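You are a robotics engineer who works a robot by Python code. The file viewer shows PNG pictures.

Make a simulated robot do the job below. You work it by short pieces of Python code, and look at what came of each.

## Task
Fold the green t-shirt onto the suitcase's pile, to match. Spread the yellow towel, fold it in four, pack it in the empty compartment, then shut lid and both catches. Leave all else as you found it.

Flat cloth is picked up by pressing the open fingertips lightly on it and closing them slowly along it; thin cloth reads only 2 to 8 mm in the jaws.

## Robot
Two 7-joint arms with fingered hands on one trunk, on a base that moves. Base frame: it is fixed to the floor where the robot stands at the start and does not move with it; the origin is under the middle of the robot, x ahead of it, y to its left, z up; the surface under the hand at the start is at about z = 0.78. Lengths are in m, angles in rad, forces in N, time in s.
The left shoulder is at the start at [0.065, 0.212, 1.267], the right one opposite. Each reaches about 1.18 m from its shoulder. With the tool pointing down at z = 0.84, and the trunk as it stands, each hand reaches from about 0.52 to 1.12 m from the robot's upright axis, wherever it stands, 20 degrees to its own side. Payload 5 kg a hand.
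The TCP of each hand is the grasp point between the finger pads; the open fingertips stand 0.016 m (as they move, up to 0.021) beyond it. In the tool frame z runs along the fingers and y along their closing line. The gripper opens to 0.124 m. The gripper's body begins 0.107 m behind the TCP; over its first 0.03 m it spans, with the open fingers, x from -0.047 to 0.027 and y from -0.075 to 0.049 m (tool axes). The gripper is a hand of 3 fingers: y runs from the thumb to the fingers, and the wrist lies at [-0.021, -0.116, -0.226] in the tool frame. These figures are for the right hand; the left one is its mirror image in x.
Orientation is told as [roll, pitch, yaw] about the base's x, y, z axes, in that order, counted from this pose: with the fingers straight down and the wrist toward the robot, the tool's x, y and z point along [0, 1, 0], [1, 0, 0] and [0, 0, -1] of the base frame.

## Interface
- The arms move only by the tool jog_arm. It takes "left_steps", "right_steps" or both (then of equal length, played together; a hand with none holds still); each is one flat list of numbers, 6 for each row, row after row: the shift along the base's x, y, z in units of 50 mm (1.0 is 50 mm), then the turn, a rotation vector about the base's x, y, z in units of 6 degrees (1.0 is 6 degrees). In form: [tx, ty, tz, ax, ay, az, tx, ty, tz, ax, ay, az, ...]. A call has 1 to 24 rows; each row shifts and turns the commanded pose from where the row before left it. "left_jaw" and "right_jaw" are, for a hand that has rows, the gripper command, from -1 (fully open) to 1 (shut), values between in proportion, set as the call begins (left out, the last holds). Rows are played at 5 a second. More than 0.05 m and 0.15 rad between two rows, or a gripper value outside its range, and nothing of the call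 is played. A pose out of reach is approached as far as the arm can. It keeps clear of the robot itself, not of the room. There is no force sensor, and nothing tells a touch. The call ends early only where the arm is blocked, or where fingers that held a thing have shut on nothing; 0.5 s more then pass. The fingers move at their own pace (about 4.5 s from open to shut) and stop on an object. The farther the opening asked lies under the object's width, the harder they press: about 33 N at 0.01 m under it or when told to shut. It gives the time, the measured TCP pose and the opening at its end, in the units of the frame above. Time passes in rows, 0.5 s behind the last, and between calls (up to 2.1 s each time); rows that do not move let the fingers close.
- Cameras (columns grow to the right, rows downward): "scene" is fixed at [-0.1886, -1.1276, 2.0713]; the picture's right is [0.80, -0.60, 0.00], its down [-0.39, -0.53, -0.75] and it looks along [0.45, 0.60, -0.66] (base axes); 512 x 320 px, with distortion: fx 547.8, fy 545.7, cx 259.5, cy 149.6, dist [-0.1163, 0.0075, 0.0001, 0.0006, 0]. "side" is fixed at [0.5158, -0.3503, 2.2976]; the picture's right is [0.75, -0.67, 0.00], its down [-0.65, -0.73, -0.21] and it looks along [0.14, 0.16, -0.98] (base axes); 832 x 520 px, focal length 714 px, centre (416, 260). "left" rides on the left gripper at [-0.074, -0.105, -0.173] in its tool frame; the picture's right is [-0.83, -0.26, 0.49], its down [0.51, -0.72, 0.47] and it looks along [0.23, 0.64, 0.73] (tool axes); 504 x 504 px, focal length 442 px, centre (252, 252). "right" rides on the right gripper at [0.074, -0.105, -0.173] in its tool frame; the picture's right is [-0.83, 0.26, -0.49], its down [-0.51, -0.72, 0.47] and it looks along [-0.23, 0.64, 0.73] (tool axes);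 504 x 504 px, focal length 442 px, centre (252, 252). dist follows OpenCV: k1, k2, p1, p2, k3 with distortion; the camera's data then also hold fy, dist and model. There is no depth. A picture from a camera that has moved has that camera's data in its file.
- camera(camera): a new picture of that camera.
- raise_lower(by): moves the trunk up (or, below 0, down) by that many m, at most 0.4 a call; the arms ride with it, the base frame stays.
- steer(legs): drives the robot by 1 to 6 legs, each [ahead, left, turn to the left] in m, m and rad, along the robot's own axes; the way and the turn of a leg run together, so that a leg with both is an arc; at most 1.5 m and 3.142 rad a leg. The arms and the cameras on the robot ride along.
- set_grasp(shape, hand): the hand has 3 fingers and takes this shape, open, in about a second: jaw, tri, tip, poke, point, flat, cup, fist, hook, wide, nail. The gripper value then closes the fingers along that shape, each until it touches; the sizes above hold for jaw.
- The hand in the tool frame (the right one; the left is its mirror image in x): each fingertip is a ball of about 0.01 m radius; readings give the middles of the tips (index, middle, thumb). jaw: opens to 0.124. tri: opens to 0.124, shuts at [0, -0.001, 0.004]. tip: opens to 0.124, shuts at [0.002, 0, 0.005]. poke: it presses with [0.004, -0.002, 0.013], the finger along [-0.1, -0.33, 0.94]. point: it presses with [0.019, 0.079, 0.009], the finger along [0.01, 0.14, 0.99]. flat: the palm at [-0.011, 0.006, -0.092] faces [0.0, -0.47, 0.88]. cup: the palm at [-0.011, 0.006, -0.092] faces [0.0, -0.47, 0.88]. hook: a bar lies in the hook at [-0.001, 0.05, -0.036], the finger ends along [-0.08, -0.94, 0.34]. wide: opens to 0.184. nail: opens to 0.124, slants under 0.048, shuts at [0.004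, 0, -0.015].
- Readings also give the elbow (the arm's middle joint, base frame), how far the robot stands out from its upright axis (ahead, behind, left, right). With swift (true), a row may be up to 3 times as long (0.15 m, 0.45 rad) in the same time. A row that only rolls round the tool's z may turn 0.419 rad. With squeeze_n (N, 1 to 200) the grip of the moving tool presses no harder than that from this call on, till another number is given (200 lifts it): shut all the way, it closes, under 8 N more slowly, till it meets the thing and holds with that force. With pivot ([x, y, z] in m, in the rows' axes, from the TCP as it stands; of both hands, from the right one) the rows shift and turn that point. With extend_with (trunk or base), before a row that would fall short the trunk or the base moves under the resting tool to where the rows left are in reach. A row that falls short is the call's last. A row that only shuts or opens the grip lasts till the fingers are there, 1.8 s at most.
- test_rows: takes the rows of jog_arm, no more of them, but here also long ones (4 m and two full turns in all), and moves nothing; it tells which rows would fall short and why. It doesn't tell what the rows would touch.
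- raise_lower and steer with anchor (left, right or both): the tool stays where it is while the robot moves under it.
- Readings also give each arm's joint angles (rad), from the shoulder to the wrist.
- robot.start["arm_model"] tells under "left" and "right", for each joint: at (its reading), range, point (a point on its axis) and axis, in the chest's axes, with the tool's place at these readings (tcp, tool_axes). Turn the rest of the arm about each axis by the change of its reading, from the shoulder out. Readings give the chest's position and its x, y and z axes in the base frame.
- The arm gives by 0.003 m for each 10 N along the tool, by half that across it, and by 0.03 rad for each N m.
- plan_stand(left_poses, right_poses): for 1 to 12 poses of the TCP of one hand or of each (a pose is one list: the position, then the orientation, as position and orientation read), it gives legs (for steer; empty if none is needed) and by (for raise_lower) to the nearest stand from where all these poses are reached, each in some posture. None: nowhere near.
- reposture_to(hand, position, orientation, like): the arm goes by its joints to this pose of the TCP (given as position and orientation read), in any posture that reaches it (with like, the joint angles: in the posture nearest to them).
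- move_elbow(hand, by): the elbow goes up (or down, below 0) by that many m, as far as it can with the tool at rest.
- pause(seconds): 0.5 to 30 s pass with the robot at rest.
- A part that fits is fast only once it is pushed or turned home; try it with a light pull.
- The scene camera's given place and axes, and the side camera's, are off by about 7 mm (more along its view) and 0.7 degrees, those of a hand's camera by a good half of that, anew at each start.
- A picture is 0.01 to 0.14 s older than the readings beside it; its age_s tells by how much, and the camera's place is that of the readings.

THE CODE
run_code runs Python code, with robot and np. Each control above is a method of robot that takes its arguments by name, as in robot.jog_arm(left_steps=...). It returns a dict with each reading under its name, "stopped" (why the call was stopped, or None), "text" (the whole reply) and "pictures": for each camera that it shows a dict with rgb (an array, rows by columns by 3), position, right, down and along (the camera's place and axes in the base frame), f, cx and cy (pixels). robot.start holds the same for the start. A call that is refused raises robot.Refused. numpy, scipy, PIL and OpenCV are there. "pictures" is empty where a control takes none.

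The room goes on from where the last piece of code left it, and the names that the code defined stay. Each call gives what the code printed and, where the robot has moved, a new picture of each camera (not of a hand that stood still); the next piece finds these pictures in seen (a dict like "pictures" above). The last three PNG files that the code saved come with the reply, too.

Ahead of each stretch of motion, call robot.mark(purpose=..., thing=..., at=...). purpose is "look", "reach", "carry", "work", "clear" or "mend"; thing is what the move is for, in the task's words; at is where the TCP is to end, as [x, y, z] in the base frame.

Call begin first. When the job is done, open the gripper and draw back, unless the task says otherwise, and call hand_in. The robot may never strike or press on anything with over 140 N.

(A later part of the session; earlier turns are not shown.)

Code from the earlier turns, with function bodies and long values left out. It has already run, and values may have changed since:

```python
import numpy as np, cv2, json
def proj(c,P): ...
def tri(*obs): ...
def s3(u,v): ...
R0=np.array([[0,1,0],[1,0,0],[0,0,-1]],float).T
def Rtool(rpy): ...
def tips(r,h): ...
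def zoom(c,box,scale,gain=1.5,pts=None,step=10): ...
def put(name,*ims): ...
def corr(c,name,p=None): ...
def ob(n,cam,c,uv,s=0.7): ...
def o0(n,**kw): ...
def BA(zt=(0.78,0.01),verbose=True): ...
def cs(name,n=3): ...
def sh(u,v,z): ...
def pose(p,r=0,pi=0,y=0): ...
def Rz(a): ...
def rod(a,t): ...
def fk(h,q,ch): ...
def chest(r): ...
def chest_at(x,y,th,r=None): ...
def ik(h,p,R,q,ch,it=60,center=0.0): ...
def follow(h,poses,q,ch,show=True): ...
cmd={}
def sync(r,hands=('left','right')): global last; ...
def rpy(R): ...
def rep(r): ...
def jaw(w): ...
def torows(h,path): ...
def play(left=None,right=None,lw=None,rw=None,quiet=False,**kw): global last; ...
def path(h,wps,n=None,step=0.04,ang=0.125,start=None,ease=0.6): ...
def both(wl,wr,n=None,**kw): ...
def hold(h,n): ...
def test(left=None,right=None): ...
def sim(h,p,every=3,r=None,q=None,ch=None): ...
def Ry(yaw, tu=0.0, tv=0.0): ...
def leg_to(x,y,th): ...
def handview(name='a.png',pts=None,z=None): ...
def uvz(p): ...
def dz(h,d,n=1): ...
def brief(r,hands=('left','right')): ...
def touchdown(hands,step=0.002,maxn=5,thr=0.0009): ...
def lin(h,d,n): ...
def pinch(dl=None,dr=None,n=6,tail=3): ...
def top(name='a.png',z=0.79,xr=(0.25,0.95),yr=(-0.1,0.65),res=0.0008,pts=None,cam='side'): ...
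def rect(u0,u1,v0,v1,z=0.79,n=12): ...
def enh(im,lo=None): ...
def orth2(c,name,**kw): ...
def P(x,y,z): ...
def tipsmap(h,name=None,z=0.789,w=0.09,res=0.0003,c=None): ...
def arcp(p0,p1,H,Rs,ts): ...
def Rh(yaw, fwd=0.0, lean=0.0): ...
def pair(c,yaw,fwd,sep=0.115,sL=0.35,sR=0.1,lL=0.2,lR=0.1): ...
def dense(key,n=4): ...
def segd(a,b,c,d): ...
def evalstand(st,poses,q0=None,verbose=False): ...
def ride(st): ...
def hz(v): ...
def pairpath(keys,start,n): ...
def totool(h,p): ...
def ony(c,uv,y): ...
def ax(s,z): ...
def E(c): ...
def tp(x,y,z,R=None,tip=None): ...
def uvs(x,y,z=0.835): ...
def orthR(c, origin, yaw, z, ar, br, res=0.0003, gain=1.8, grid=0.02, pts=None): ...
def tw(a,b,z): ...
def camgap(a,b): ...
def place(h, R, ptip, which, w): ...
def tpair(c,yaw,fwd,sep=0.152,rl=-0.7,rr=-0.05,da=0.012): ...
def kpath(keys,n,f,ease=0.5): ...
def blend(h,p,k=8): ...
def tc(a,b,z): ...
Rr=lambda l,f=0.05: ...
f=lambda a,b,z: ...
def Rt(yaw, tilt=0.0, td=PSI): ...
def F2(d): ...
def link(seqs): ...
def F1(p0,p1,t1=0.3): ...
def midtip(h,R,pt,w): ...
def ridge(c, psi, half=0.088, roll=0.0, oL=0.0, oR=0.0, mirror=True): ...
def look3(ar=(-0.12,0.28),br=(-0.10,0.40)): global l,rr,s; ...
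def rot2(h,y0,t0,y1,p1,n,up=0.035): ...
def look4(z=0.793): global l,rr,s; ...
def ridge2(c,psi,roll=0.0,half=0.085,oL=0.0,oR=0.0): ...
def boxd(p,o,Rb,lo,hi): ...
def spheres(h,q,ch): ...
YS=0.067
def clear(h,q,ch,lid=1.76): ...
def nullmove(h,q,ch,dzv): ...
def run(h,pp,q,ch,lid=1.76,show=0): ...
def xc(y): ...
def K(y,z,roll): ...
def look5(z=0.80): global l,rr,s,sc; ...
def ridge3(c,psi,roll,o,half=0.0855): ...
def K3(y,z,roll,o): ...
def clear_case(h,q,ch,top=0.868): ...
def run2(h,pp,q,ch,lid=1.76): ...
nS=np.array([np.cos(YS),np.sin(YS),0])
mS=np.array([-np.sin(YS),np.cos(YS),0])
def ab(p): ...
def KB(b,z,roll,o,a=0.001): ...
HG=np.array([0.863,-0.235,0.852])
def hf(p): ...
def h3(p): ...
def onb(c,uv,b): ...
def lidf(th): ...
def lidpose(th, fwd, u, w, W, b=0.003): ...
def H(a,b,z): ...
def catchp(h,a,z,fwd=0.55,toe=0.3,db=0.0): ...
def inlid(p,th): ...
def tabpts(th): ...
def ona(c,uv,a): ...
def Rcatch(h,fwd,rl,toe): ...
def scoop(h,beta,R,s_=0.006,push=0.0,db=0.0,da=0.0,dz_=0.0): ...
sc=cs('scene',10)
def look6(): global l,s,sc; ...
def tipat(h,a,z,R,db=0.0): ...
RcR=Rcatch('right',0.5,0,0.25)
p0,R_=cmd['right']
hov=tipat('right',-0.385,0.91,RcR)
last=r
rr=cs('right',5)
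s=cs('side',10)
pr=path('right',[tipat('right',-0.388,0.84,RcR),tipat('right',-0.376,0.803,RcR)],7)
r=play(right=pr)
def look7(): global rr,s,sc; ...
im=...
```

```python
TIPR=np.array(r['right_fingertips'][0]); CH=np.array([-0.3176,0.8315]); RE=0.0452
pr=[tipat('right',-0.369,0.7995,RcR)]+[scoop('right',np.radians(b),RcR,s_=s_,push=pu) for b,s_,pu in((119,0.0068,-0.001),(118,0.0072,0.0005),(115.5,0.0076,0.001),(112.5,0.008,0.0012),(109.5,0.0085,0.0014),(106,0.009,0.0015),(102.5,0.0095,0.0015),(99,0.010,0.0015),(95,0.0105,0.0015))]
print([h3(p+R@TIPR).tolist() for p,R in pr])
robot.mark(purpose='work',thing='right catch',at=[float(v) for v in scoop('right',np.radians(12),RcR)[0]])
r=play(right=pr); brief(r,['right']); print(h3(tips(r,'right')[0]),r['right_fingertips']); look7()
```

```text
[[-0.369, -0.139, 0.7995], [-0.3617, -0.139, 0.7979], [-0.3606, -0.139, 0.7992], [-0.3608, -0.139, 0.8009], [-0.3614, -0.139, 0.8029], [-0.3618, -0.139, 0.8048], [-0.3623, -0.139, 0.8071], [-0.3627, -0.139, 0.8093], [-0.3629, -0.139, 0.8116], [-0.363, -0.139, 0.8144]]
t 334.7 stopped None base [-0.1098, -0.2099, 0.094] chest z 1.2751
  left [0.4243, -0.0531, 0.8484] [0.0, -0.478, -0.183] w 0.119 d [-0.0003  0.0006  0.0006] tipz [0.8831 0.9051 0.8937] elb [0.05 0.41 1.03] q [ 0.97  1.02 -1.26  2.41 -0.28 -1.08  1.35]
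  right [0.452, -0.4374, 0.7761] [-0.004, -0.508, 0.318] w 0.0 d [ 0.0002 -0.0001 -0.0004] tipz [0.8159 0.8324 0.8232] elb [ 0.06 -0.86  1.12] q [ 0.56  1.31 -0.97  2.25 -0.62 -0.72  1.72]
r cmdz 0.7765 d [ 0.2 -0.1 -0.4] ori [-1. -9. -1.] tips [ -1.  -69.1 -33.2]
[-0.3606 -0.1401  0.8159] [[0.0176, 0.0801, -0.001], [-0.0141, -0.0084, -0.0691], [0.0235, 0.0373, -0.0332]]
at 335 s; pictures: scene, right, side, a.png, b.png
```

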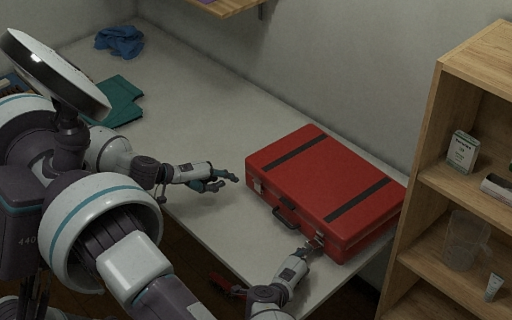

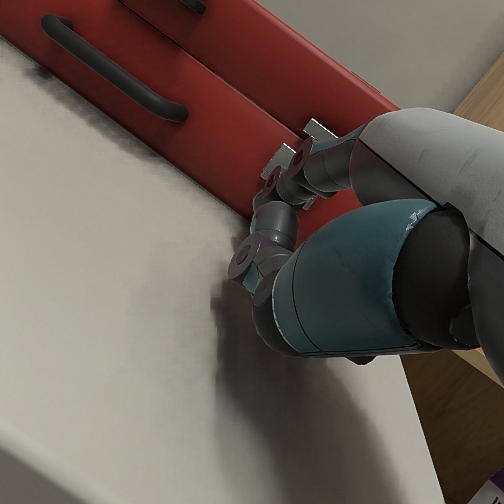

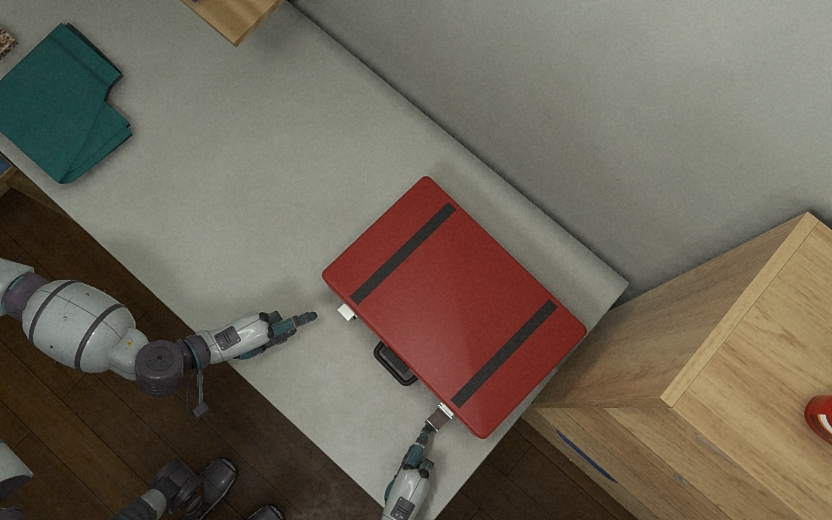

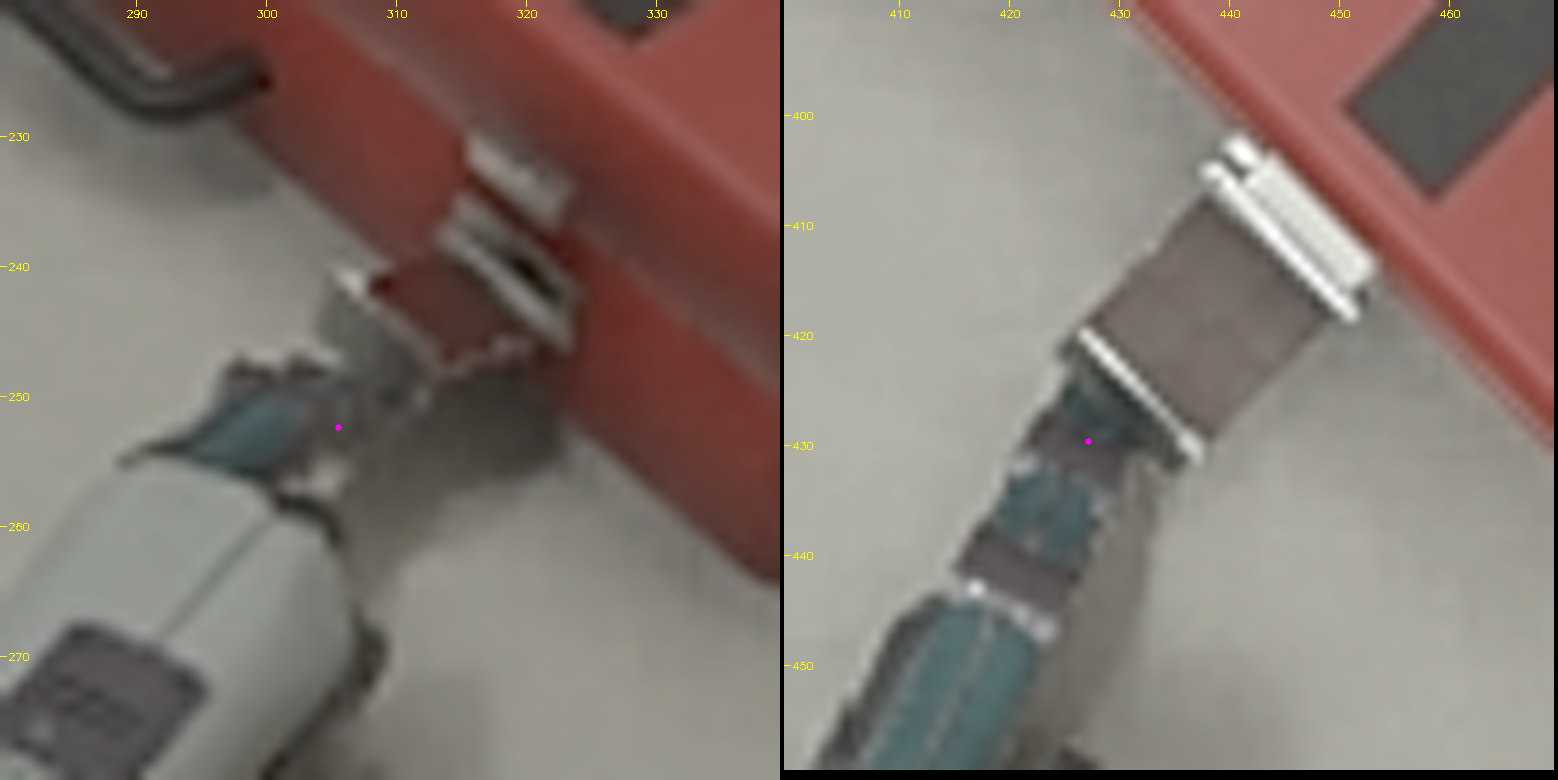

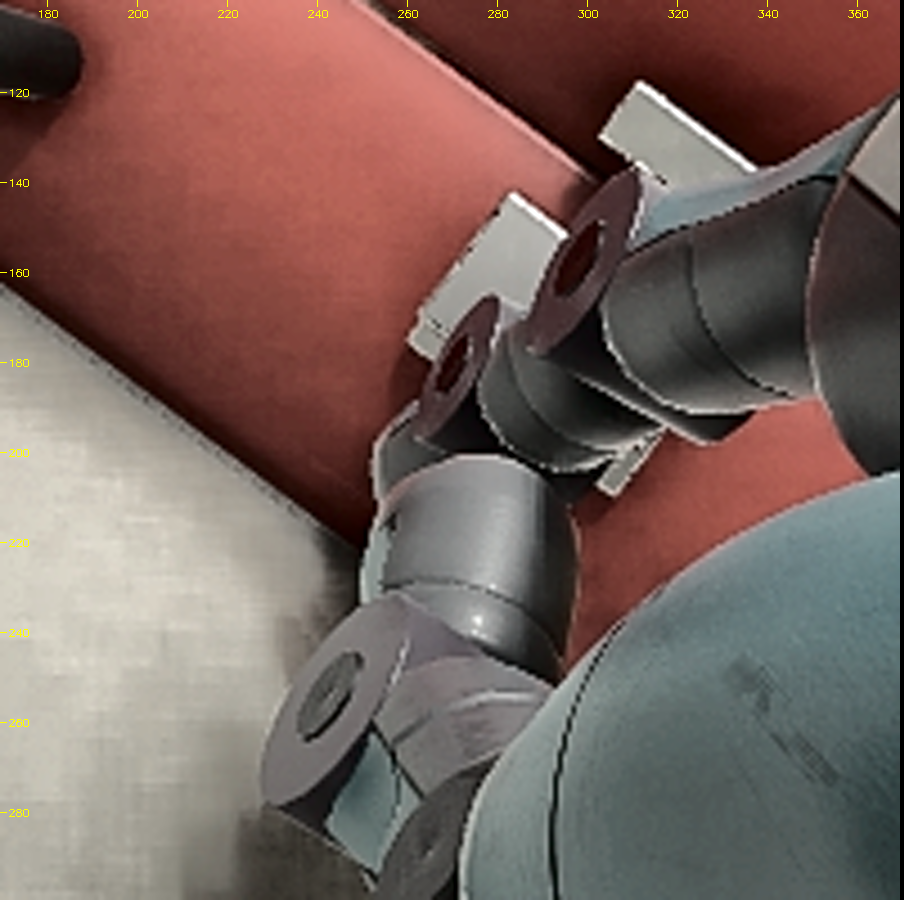

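```python
CH=np.array([-0.3166,0.8315]); RE=0.0445
pr=[scoop('right',np.radians(b),RcR,s_=s_,push=pu) for b,s_,pu in((90,0.0115,0.001),(83,0.0125,0.0015),(75,0.013,0.002),(66,0.0135,0.002),(56,0.0135,0.002),(46,0.0135,0.002),(36,0.013,0.002),(27,0.012,0.002),(19,0.011,0.002),(13,0.0105,0.002),(12,0.0105,0.003))]
print([h3(p+R@TIPR).tolist() for p,R in pr])
r=play(right=pr); brief(r,['right']); print(h3(tips(r,'right')[0]),r['right_fingertips']); look7()
s=cs('side',16)
put('c.png',orthR(s,HG-0.31*nS+0.139*mS,YS,0.876,(-0.03,0.03),(-0.04,0.04),res=0.0001,grid=0.005,gain=1.0),orthR(s,HG-0.31*nS-0.139*mS,YS,0.876,(-0.03,0.03),(-0.04,0.04),res=0.0001,grid=0.005,gain=1.0))
```

```text
[[-0.3613, -0.139, 0.8172], [-0.3599, -0.139, 0.8221], [-0.3581, -0.139, 0.8281], [-0.3554, -0.139, 0.8343], [-0.3517, -0.139, 0.841], [-0.3468, -0.139, 0.8471], [-0.3412, -0.139, 0.8526], [-0.3359, -0.139, 0.857], [-0.3307, -0.139, 0.8603], [-0.3265, -0.139, 0.862], [-0.325, -0.139, 0.8627]]
t 337.6 stopped None base [-0.1098, -0.2099, 0.094] chest z 1.2751
  left [0.4242, -0.0534, 0.8486] [0.0, -0.478, -0.183] w 0.119 d [-0.0004  0.0003  0.0008] tipz [0.8833 0.9053 0.8939] elb [0.05 0.41 1.03] q [ 0.97  1.02 -1.26  2.41 -0.28 -1.08  1.35]
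  right [0.4894, -0.4353, 0.8236] [0.002, -0.499, 0.318] w 0.119 d [-0.0003 -0.0005 -0.0012] tipz [0.8572 0.8802 0.8706] elb [ 0.07 -0.86  1.13] q [ 0.66  1.33 -0.94  2.27 -0.39 -0.69  1.58]
r cmdz 0.8248 d [-0.3 -0.5 -1.2] ori [1. 1. 2.] tips [  2.4 -69.1 -33.2]
[-0.3261 -0.1411  0.8572] [[0.0178, 0.0745, 0.0024], [-0.0141, -0.0084, -0.0691], [0.0235, 0.0373, -0.0332]]
at 338 s; pictures: scene, right, side, a.png, b.png, c.png
```

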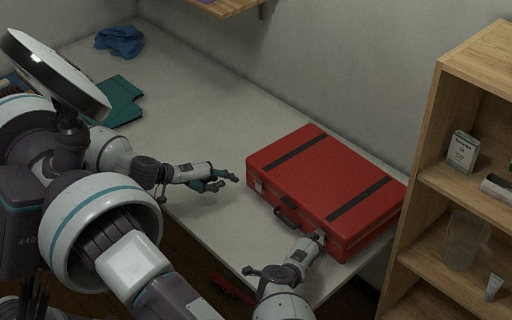

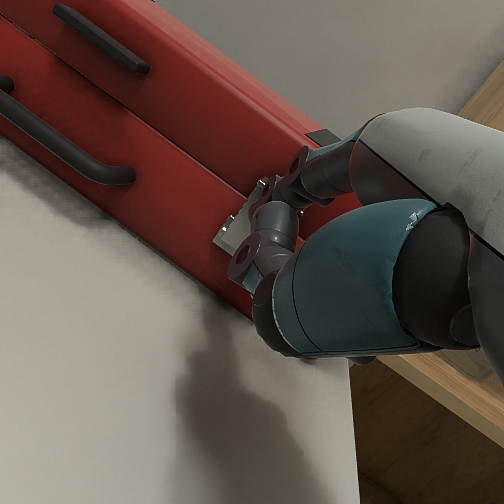

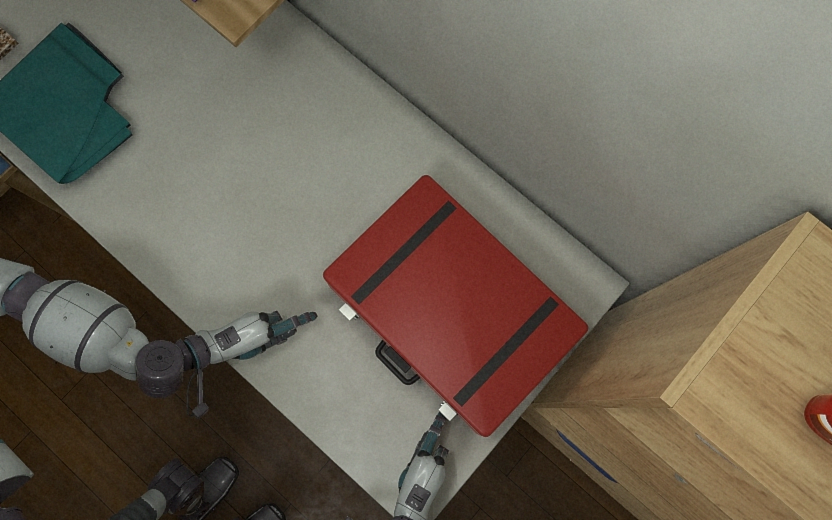

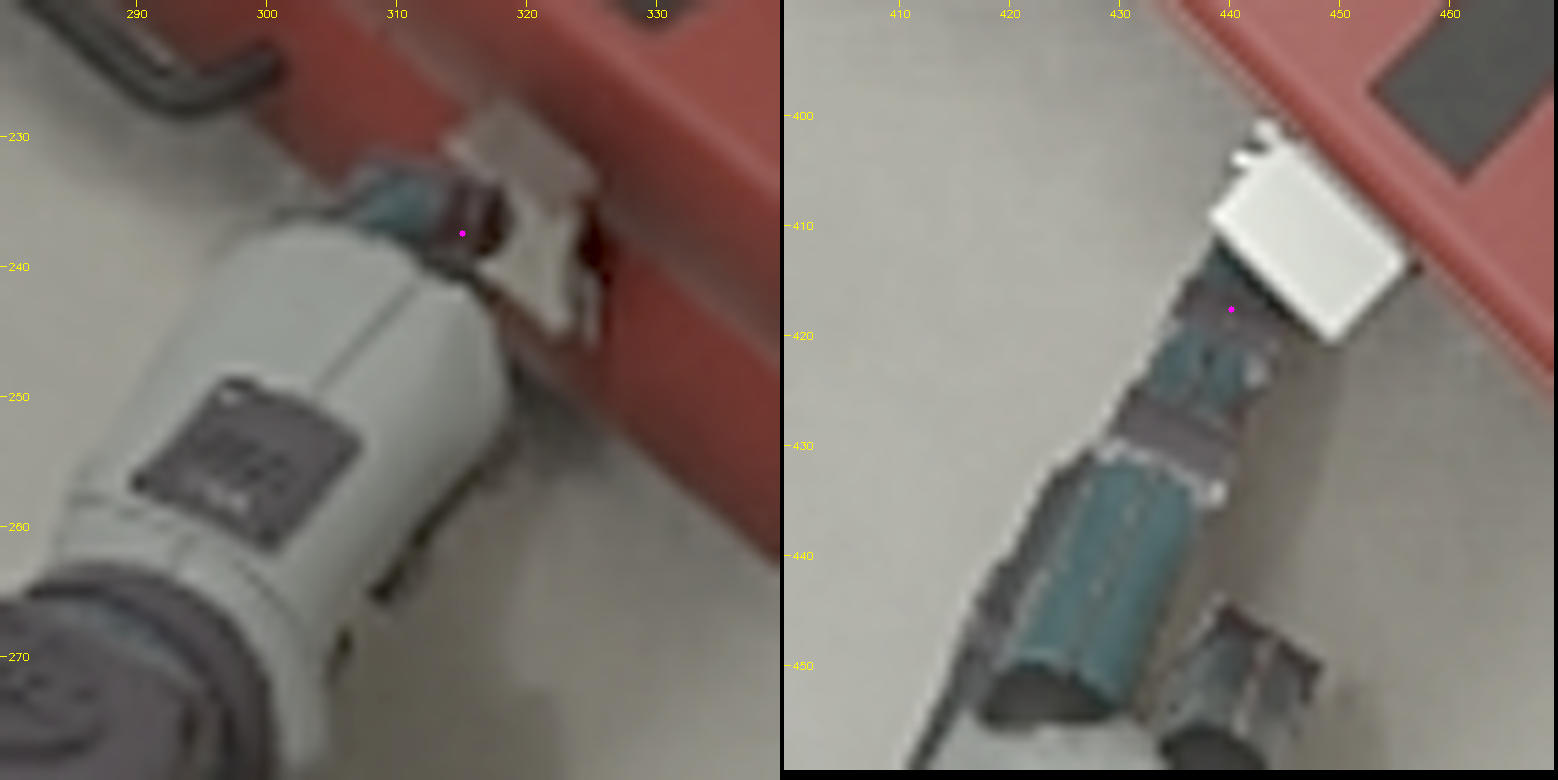

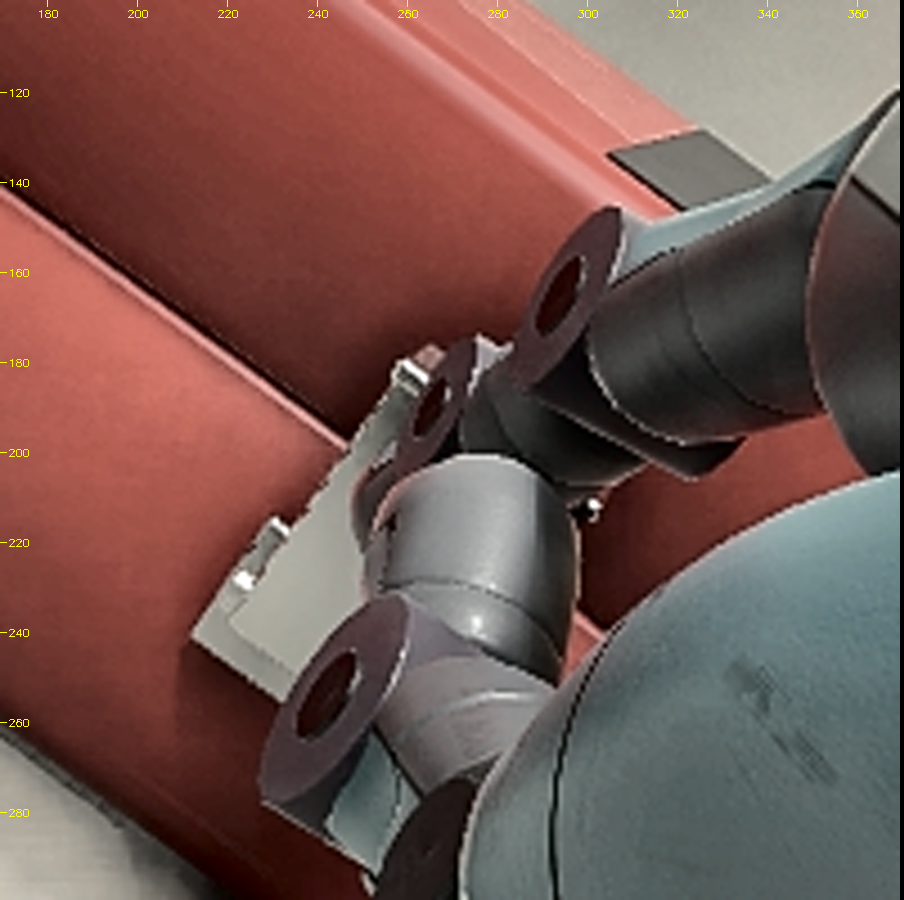

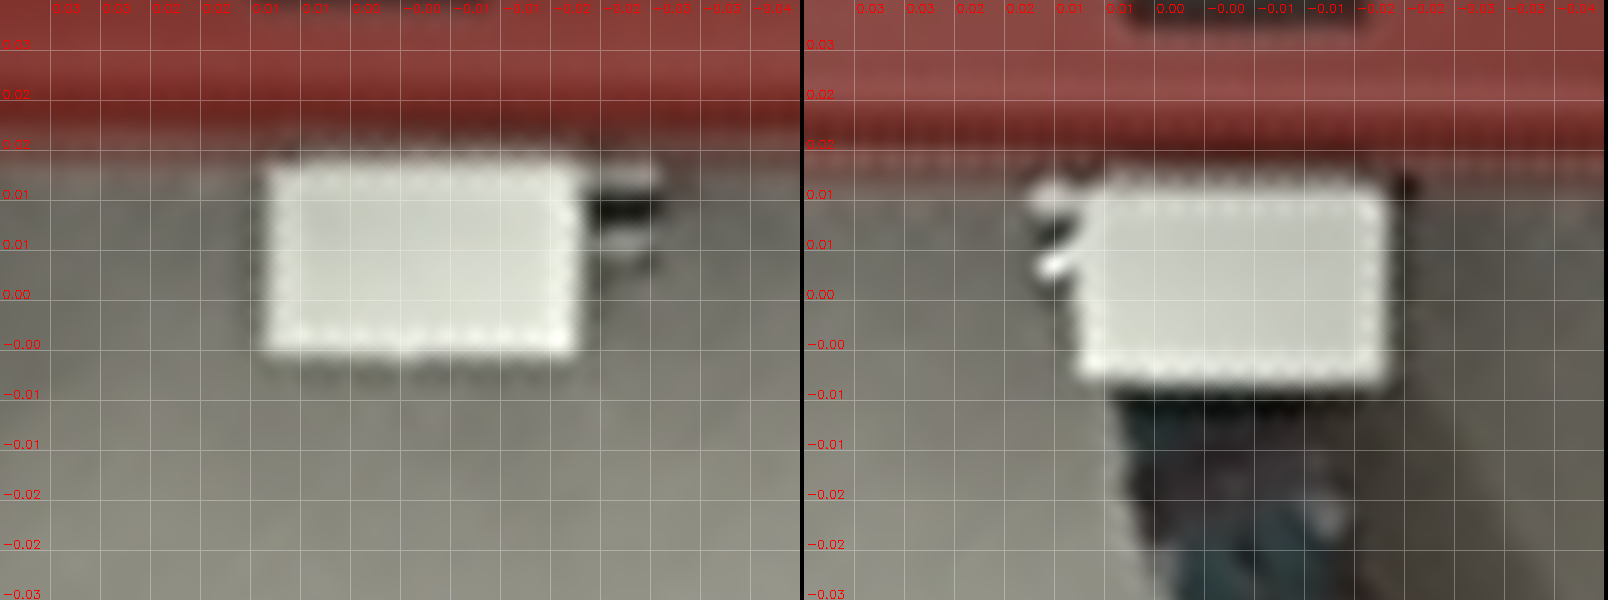

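```python
pR,RR=cmd['right']; pL,RL=cmd['left']
wr=[(pR-0.025*nS,RR),(pR-0.045*nS+np.array([0,-0.01,0.02]),RR),(pR-0.05*nS+np.array([0,-0.05,0.11]),RR)]
wl=[(pL+np.array([0,0.01,0.02]),RL),(pL+np.array([0.0,0.06,0.09]),RL)]
a,b=both(wl,wr,n=9)
test(a,b)
print(np.round([p for p,_ in b],3))
```

```text
left hand would fall short: row 8 (row 8: joint 4 at its end (1 is at the shoulder); short by 0.011 m and 0.0 rad; the last pose is in reach with the trunk moved by 0.05 m; with extend_with the robot looks for a place from which the rows are in reach)
left fingertips at the last pose, as now bent (base frame): [[0.488, -0.025, 0.973], [0.388, 0.027, 0.995], [0.438, -0.02, 0.983]]
right fingertips at the last pose, as now bent (base frame): [[0.497, -0.45, 0.969], [0.406, -0.514, 0.992], [0.449, -0.461, 0.982]]
[[ 0.478 -0.435  0.825]
 [ 0.465 -0.436  0.825]
 [ 0.451 -0.442  0.834]
 [ 0.444 -0.452  0.852]
 [ 0.442 -0.461  0.872]
 [ 0.441 -0.47   0.892]
 [ 0.44  -0.478  0.909]
 [ 0.44  -0.484  0.923]
 [ 0.44  -0.488  0.935]]
at 338 s; pictures: scene, side
```

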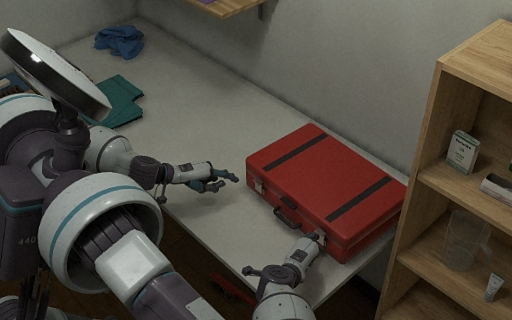

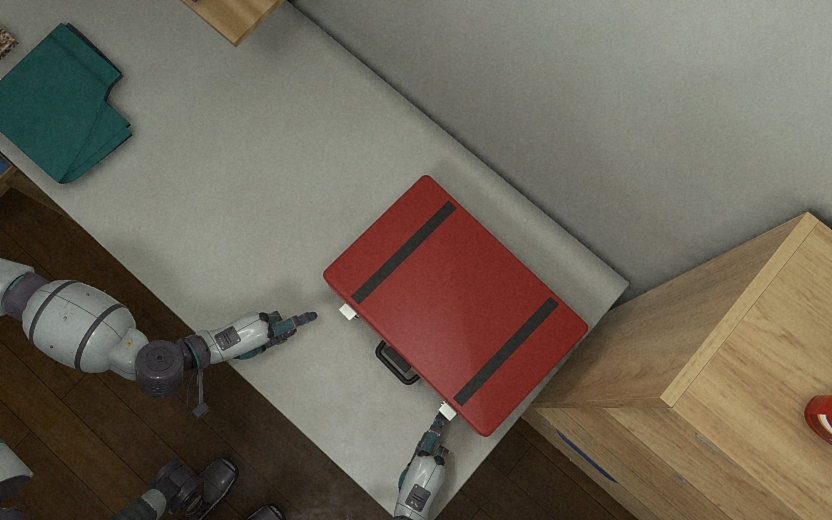

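```python
wl=[(pL+np.array([0,0.01,0.015]),RL),(pL+np.array([0.005,0.075,0.06]),RL)]
a,b=both(wl,wr,n=9)
test(a,b)
from PIL import Image
Image.fromarray(robot.start['pictures']['side']['rgb']).save('start_side.png')
Image.fromarray(robot.start['pictures']['scene']['rgb']).save('start_scene.png')
```

```text
every row is in reach
left fingertips at the last pose, as now bent (base frame): [[0.493, -0.01, 0.944], [0.393, 0.042, 0.965], [0.443, -0.005, 0.954]]
right fingertips at the last pose, as now bent (base frame): [[0.497, -0.45, 0.969], [0.406, -0.514, 0.992], [0.449, -0.461, 0.982]]
at 338 s; pictures: scene, side, start_side.png, start_scene.png
```

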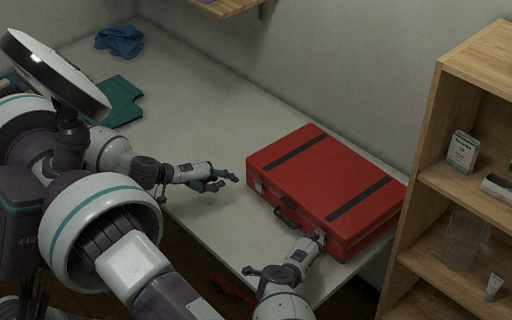

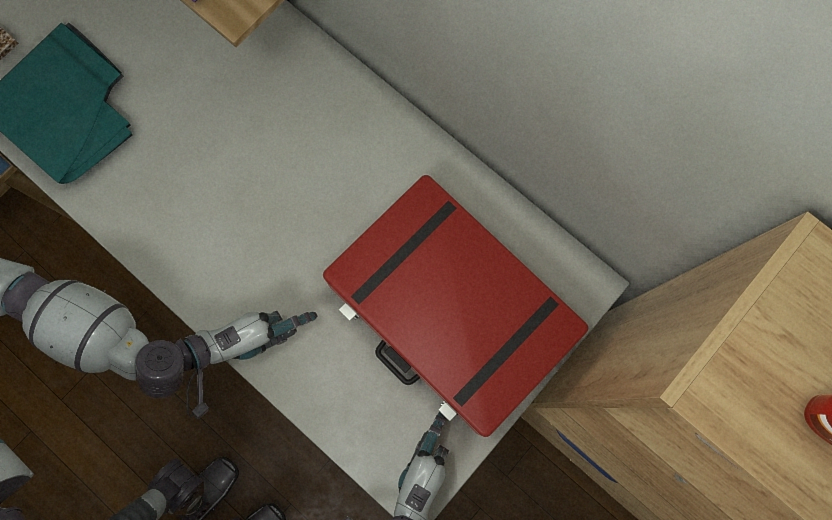

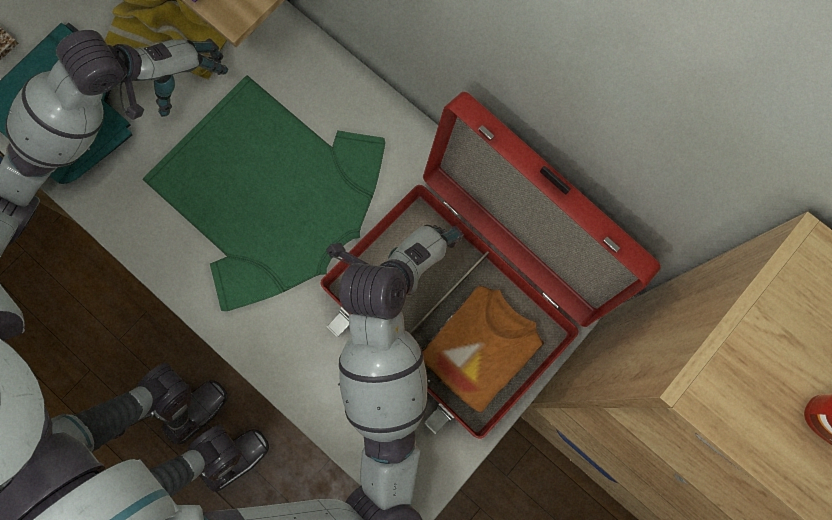

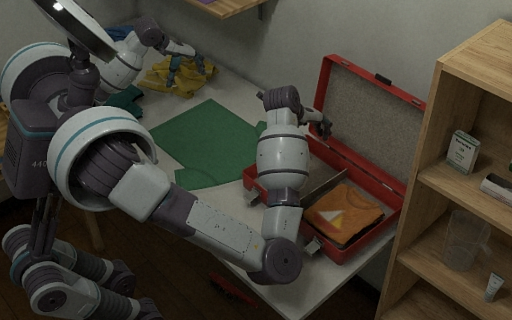

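```python
robot.mark(purpose='clear',thing='right catch',at=[float(x) for x in b[-1][0]])
r=play(a,b)
s=robot.camera(camera='side')['pictures']['side']
ims=[orthR(s,HG-0.31*nS+k*0.139*mS,YS,0.876,(-0.04,0.03),(-0.04,0.04),res=0.0002,grid=0.01,gain=1.0) for k in (1,-1)]
Image.fromarray(np.hstack(ims)).save('catches.png')
sc=robot.camera(camera='scene')['pictures']['scene']
Image.fromarray(cv2.resize(np.clip(255*(sc['rgb'][160:275,235:365]/255.)**(1/1.5),0,255).astype(np.uint8),None,fx=7,fy=7,interpolation=cv2.INTER_CUBIC)).save('sc.png')
```

```text
t 340.0 stopped None base [-0.1099, -0.2099, 0.094] chest z 1.2754
  left [0.4297, 0.0215, 0.9081] [0.0, -0.478, -0.187] w 0.119 d [0.0001 0.0002 0.0003] tipz [0.9428 0.9648 0.9534] elb [0.01 0.46 1.12] q [ 1.04  1.24 -1.18  2.47 -0.12 -0.94  1.36]
  right [0.4395, -0.488, 0.9352] [0.004, -0.499, 0.316] w 0.119 d [-0.0003  0.0001  0.0004] tipz [0.9714 0.9918 0.9823] elb [ 0.03 -0.89  1.3 ] q [ 0.65  1.7  -0.9   2.48 -0.43 -0.66  1.86]
at 340 s; pictures: scene, right, left, side, catches.png, sc.png
```

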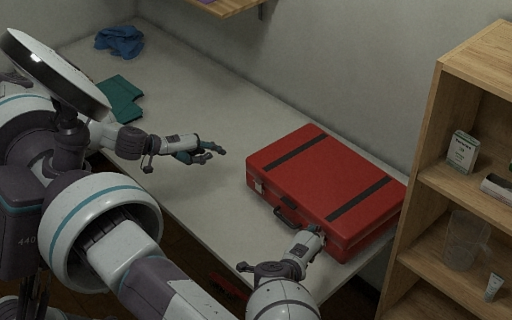

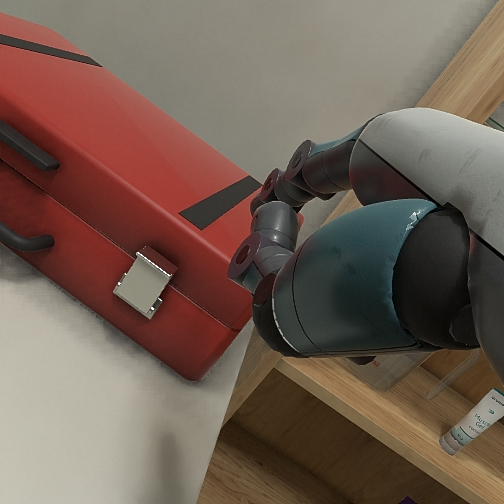

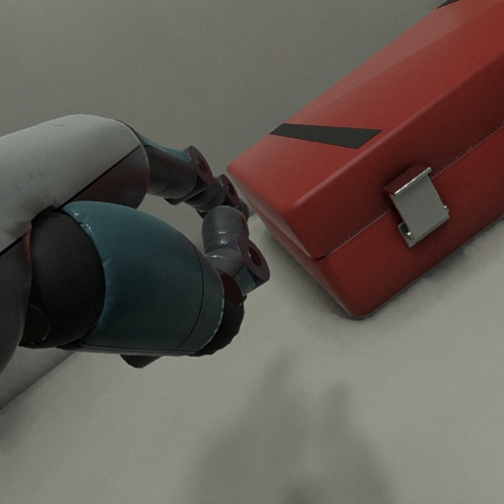

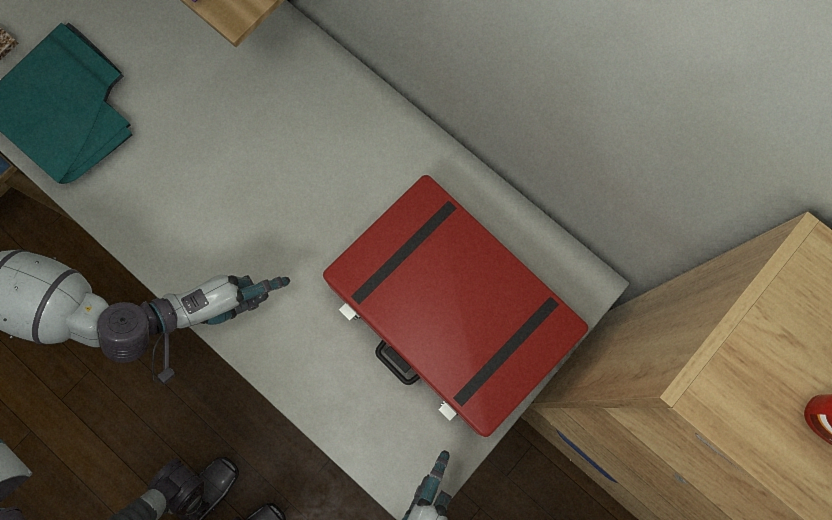

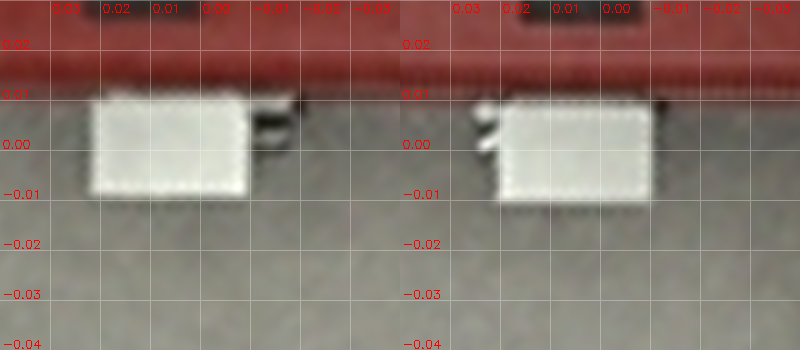

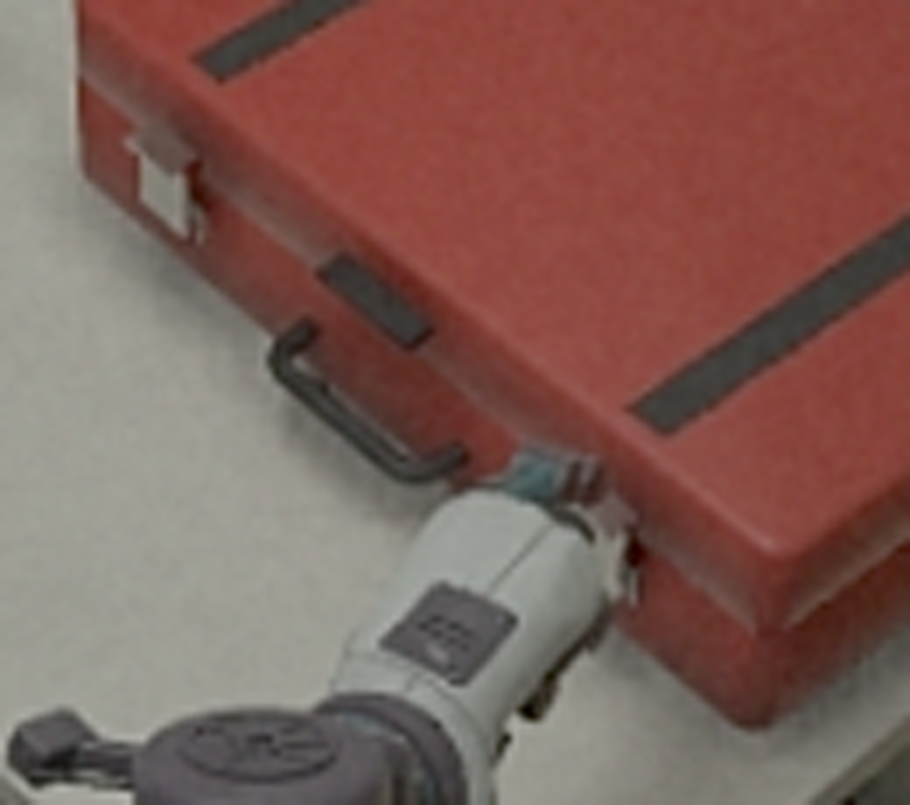

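```python
cr=robot.camera(camera='right')['pictures']['right']; cl=robot.camera(camera='left')['pictures']['left']
def crop(c,u,v,w=60,k=7): 
    return cv2.resize(np.clip(255*(c['rgb'][v-w:v+w,u-w:u+w]/255.)**(1/1.3),0,255).astype(np.uint8),None,fx=k,fy=k,interpolation=cv2.INTER_CUBIC)
Image.fromarray(np.hstack([crop(cl,418,207),crop(cr,145,283)])).save('cc.png')
# rectify on the vertical plane of the catches' outer faces
def front(c,b0,a,res=0.00015):
    B,Z=np.meshgrid(np.arange(b0+0.04,b0-0.04,-res),np.arange(0.90,0.80,-res))
    P=np.array([HG[0],HG[1],0])+a*nS+B.reshape(-1,1)*mS+Z.reshape(-1,1)*np.array([0,0,1.])
    uv=proj(c,P).reshape(B.shape+(2,)).astype(np.float32)
    return cv2.remap(c['rgb'],uv[...,0],uv[...,1],cv2.INTER_CUBIC)
Image.fromarray(np.hstack([front(cl,0.139,-0.313),front(cr,-0.139,-0.313)])).save('cf.png')
```

```text
at 340 s; pictures: cc.png, cf.png
```

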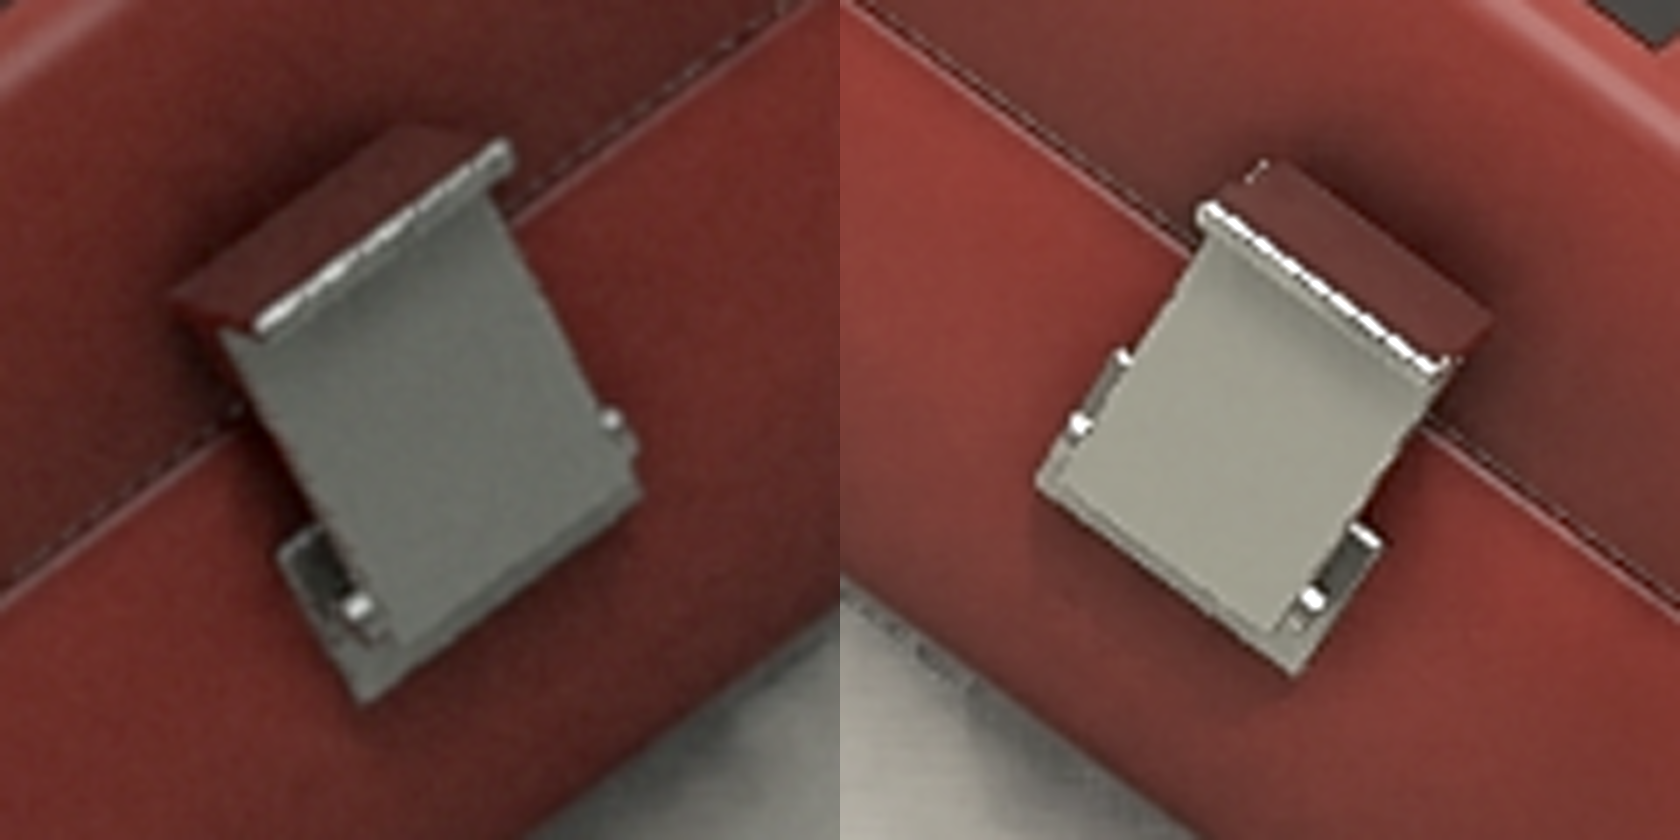

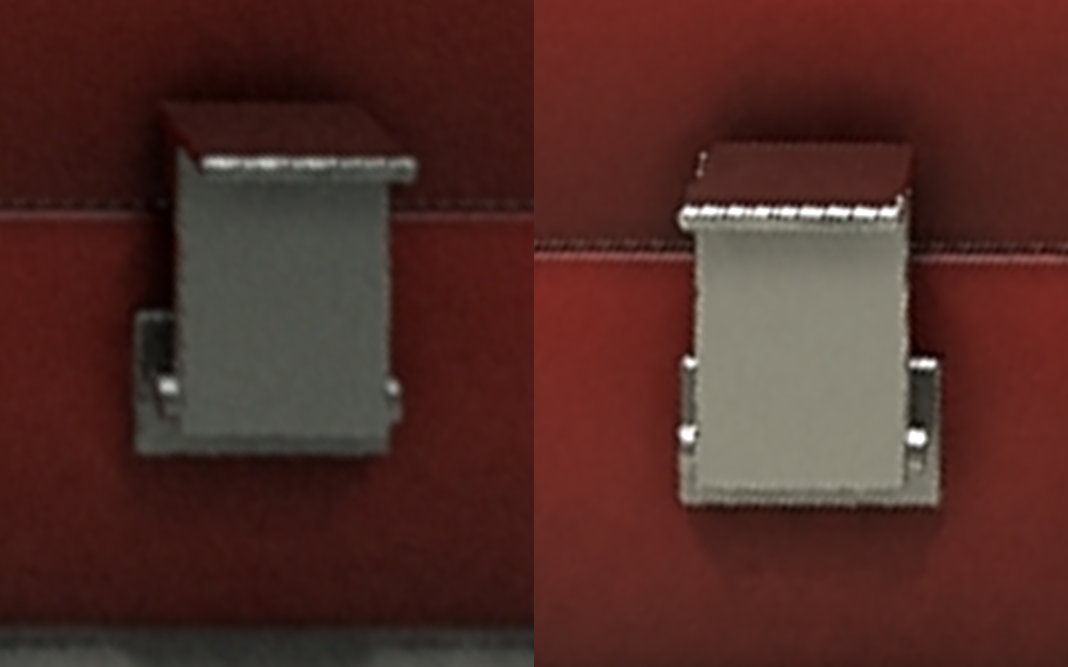

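```python
robot.mark(purpose='clear',thing='suitcase',at=[0.44,-0.488,1.015])
r=robot.raise_lower(by=0.08); last=r
print(r['text'])
```

```text
time_s: 341.6
left_position: [0.4295, 0.0213, 0.9871]
left_orientation: [0.0, -0.476, -0.187]
left_gripper_width: 0.119
left_shape: point
left_fingertips: [[-0.0192, 0.0767, 0.0006], [0.0137, -0.0094, -0.0687], [-0.0228, 0.0384, -0.0318]]
left_joint angles: [0.403, 1.026, -0.635, 2.377, 0.066, -0.899, 0.974]
left_elbow: [-0.067, 0.407, 1.1001]
right_position: [0.4401, -0.4884, 1.0138]
right_orientation: [-0.004, -0.499, 0.319]
right_gripper_width: 0.119
right_shape: point
right_fingertips: [[0.0195, 0.0778, 0.0], [-0.0141, -0.0084, -0.0691], [0.0235, 0.0373, -0.0332]]
right_joint angles: [0.478, 1.595, -0.86, 2.396, -0.284, -0.623, 1.689]
right_elbow: [0.0051, -0.8922, 1.3481]
trunk travel left (down, up): [-0.539, 0.024]
robot x, y, heading: [-0.1099, -0.2099, 0.094]
stands out: [0.64, 0.26, 0.7, 0.77]
chest position: [-0.1057, -0.2092, 1.3609]
chest axes: [[0.9721, 0.0924, -0.2154], [-0.0946, 0.9955, 0.0001], [0.2144, 0.0203, 0.9765]]
at 342 s; pictures: scene, right, left, side
```

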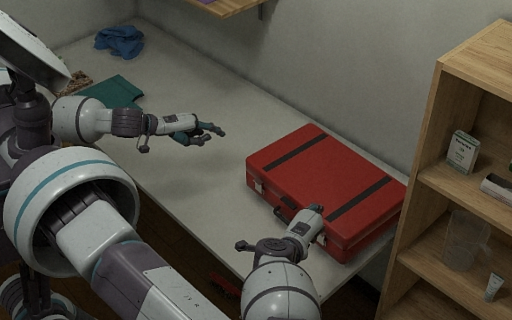

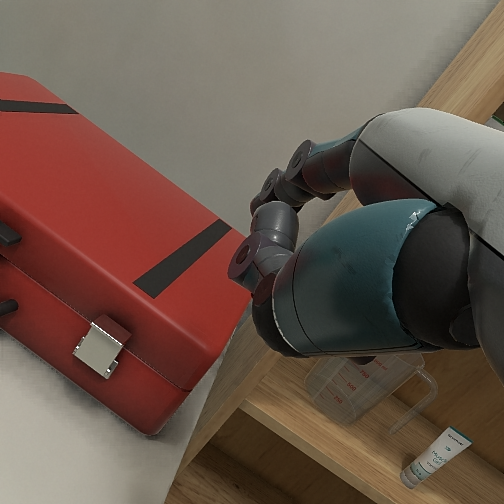

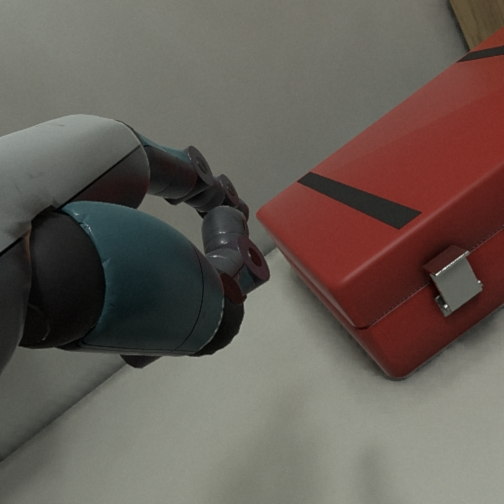

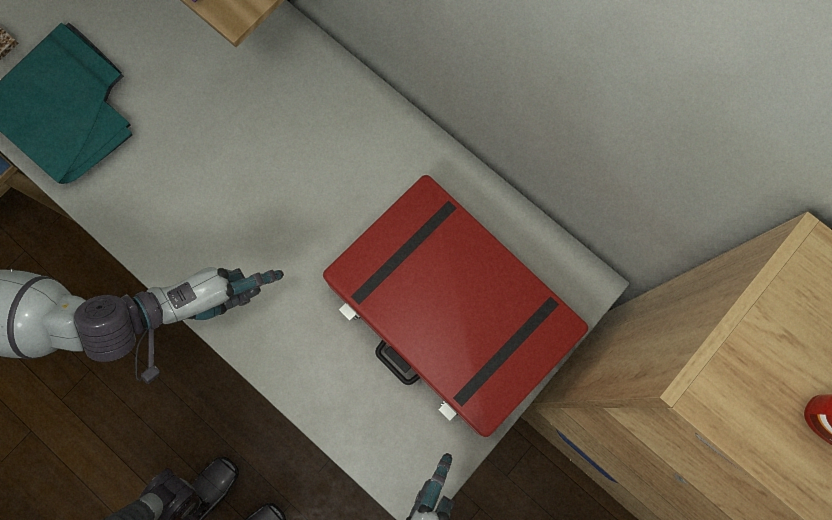

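Request:
hand_in()

```text
Handed in.
```

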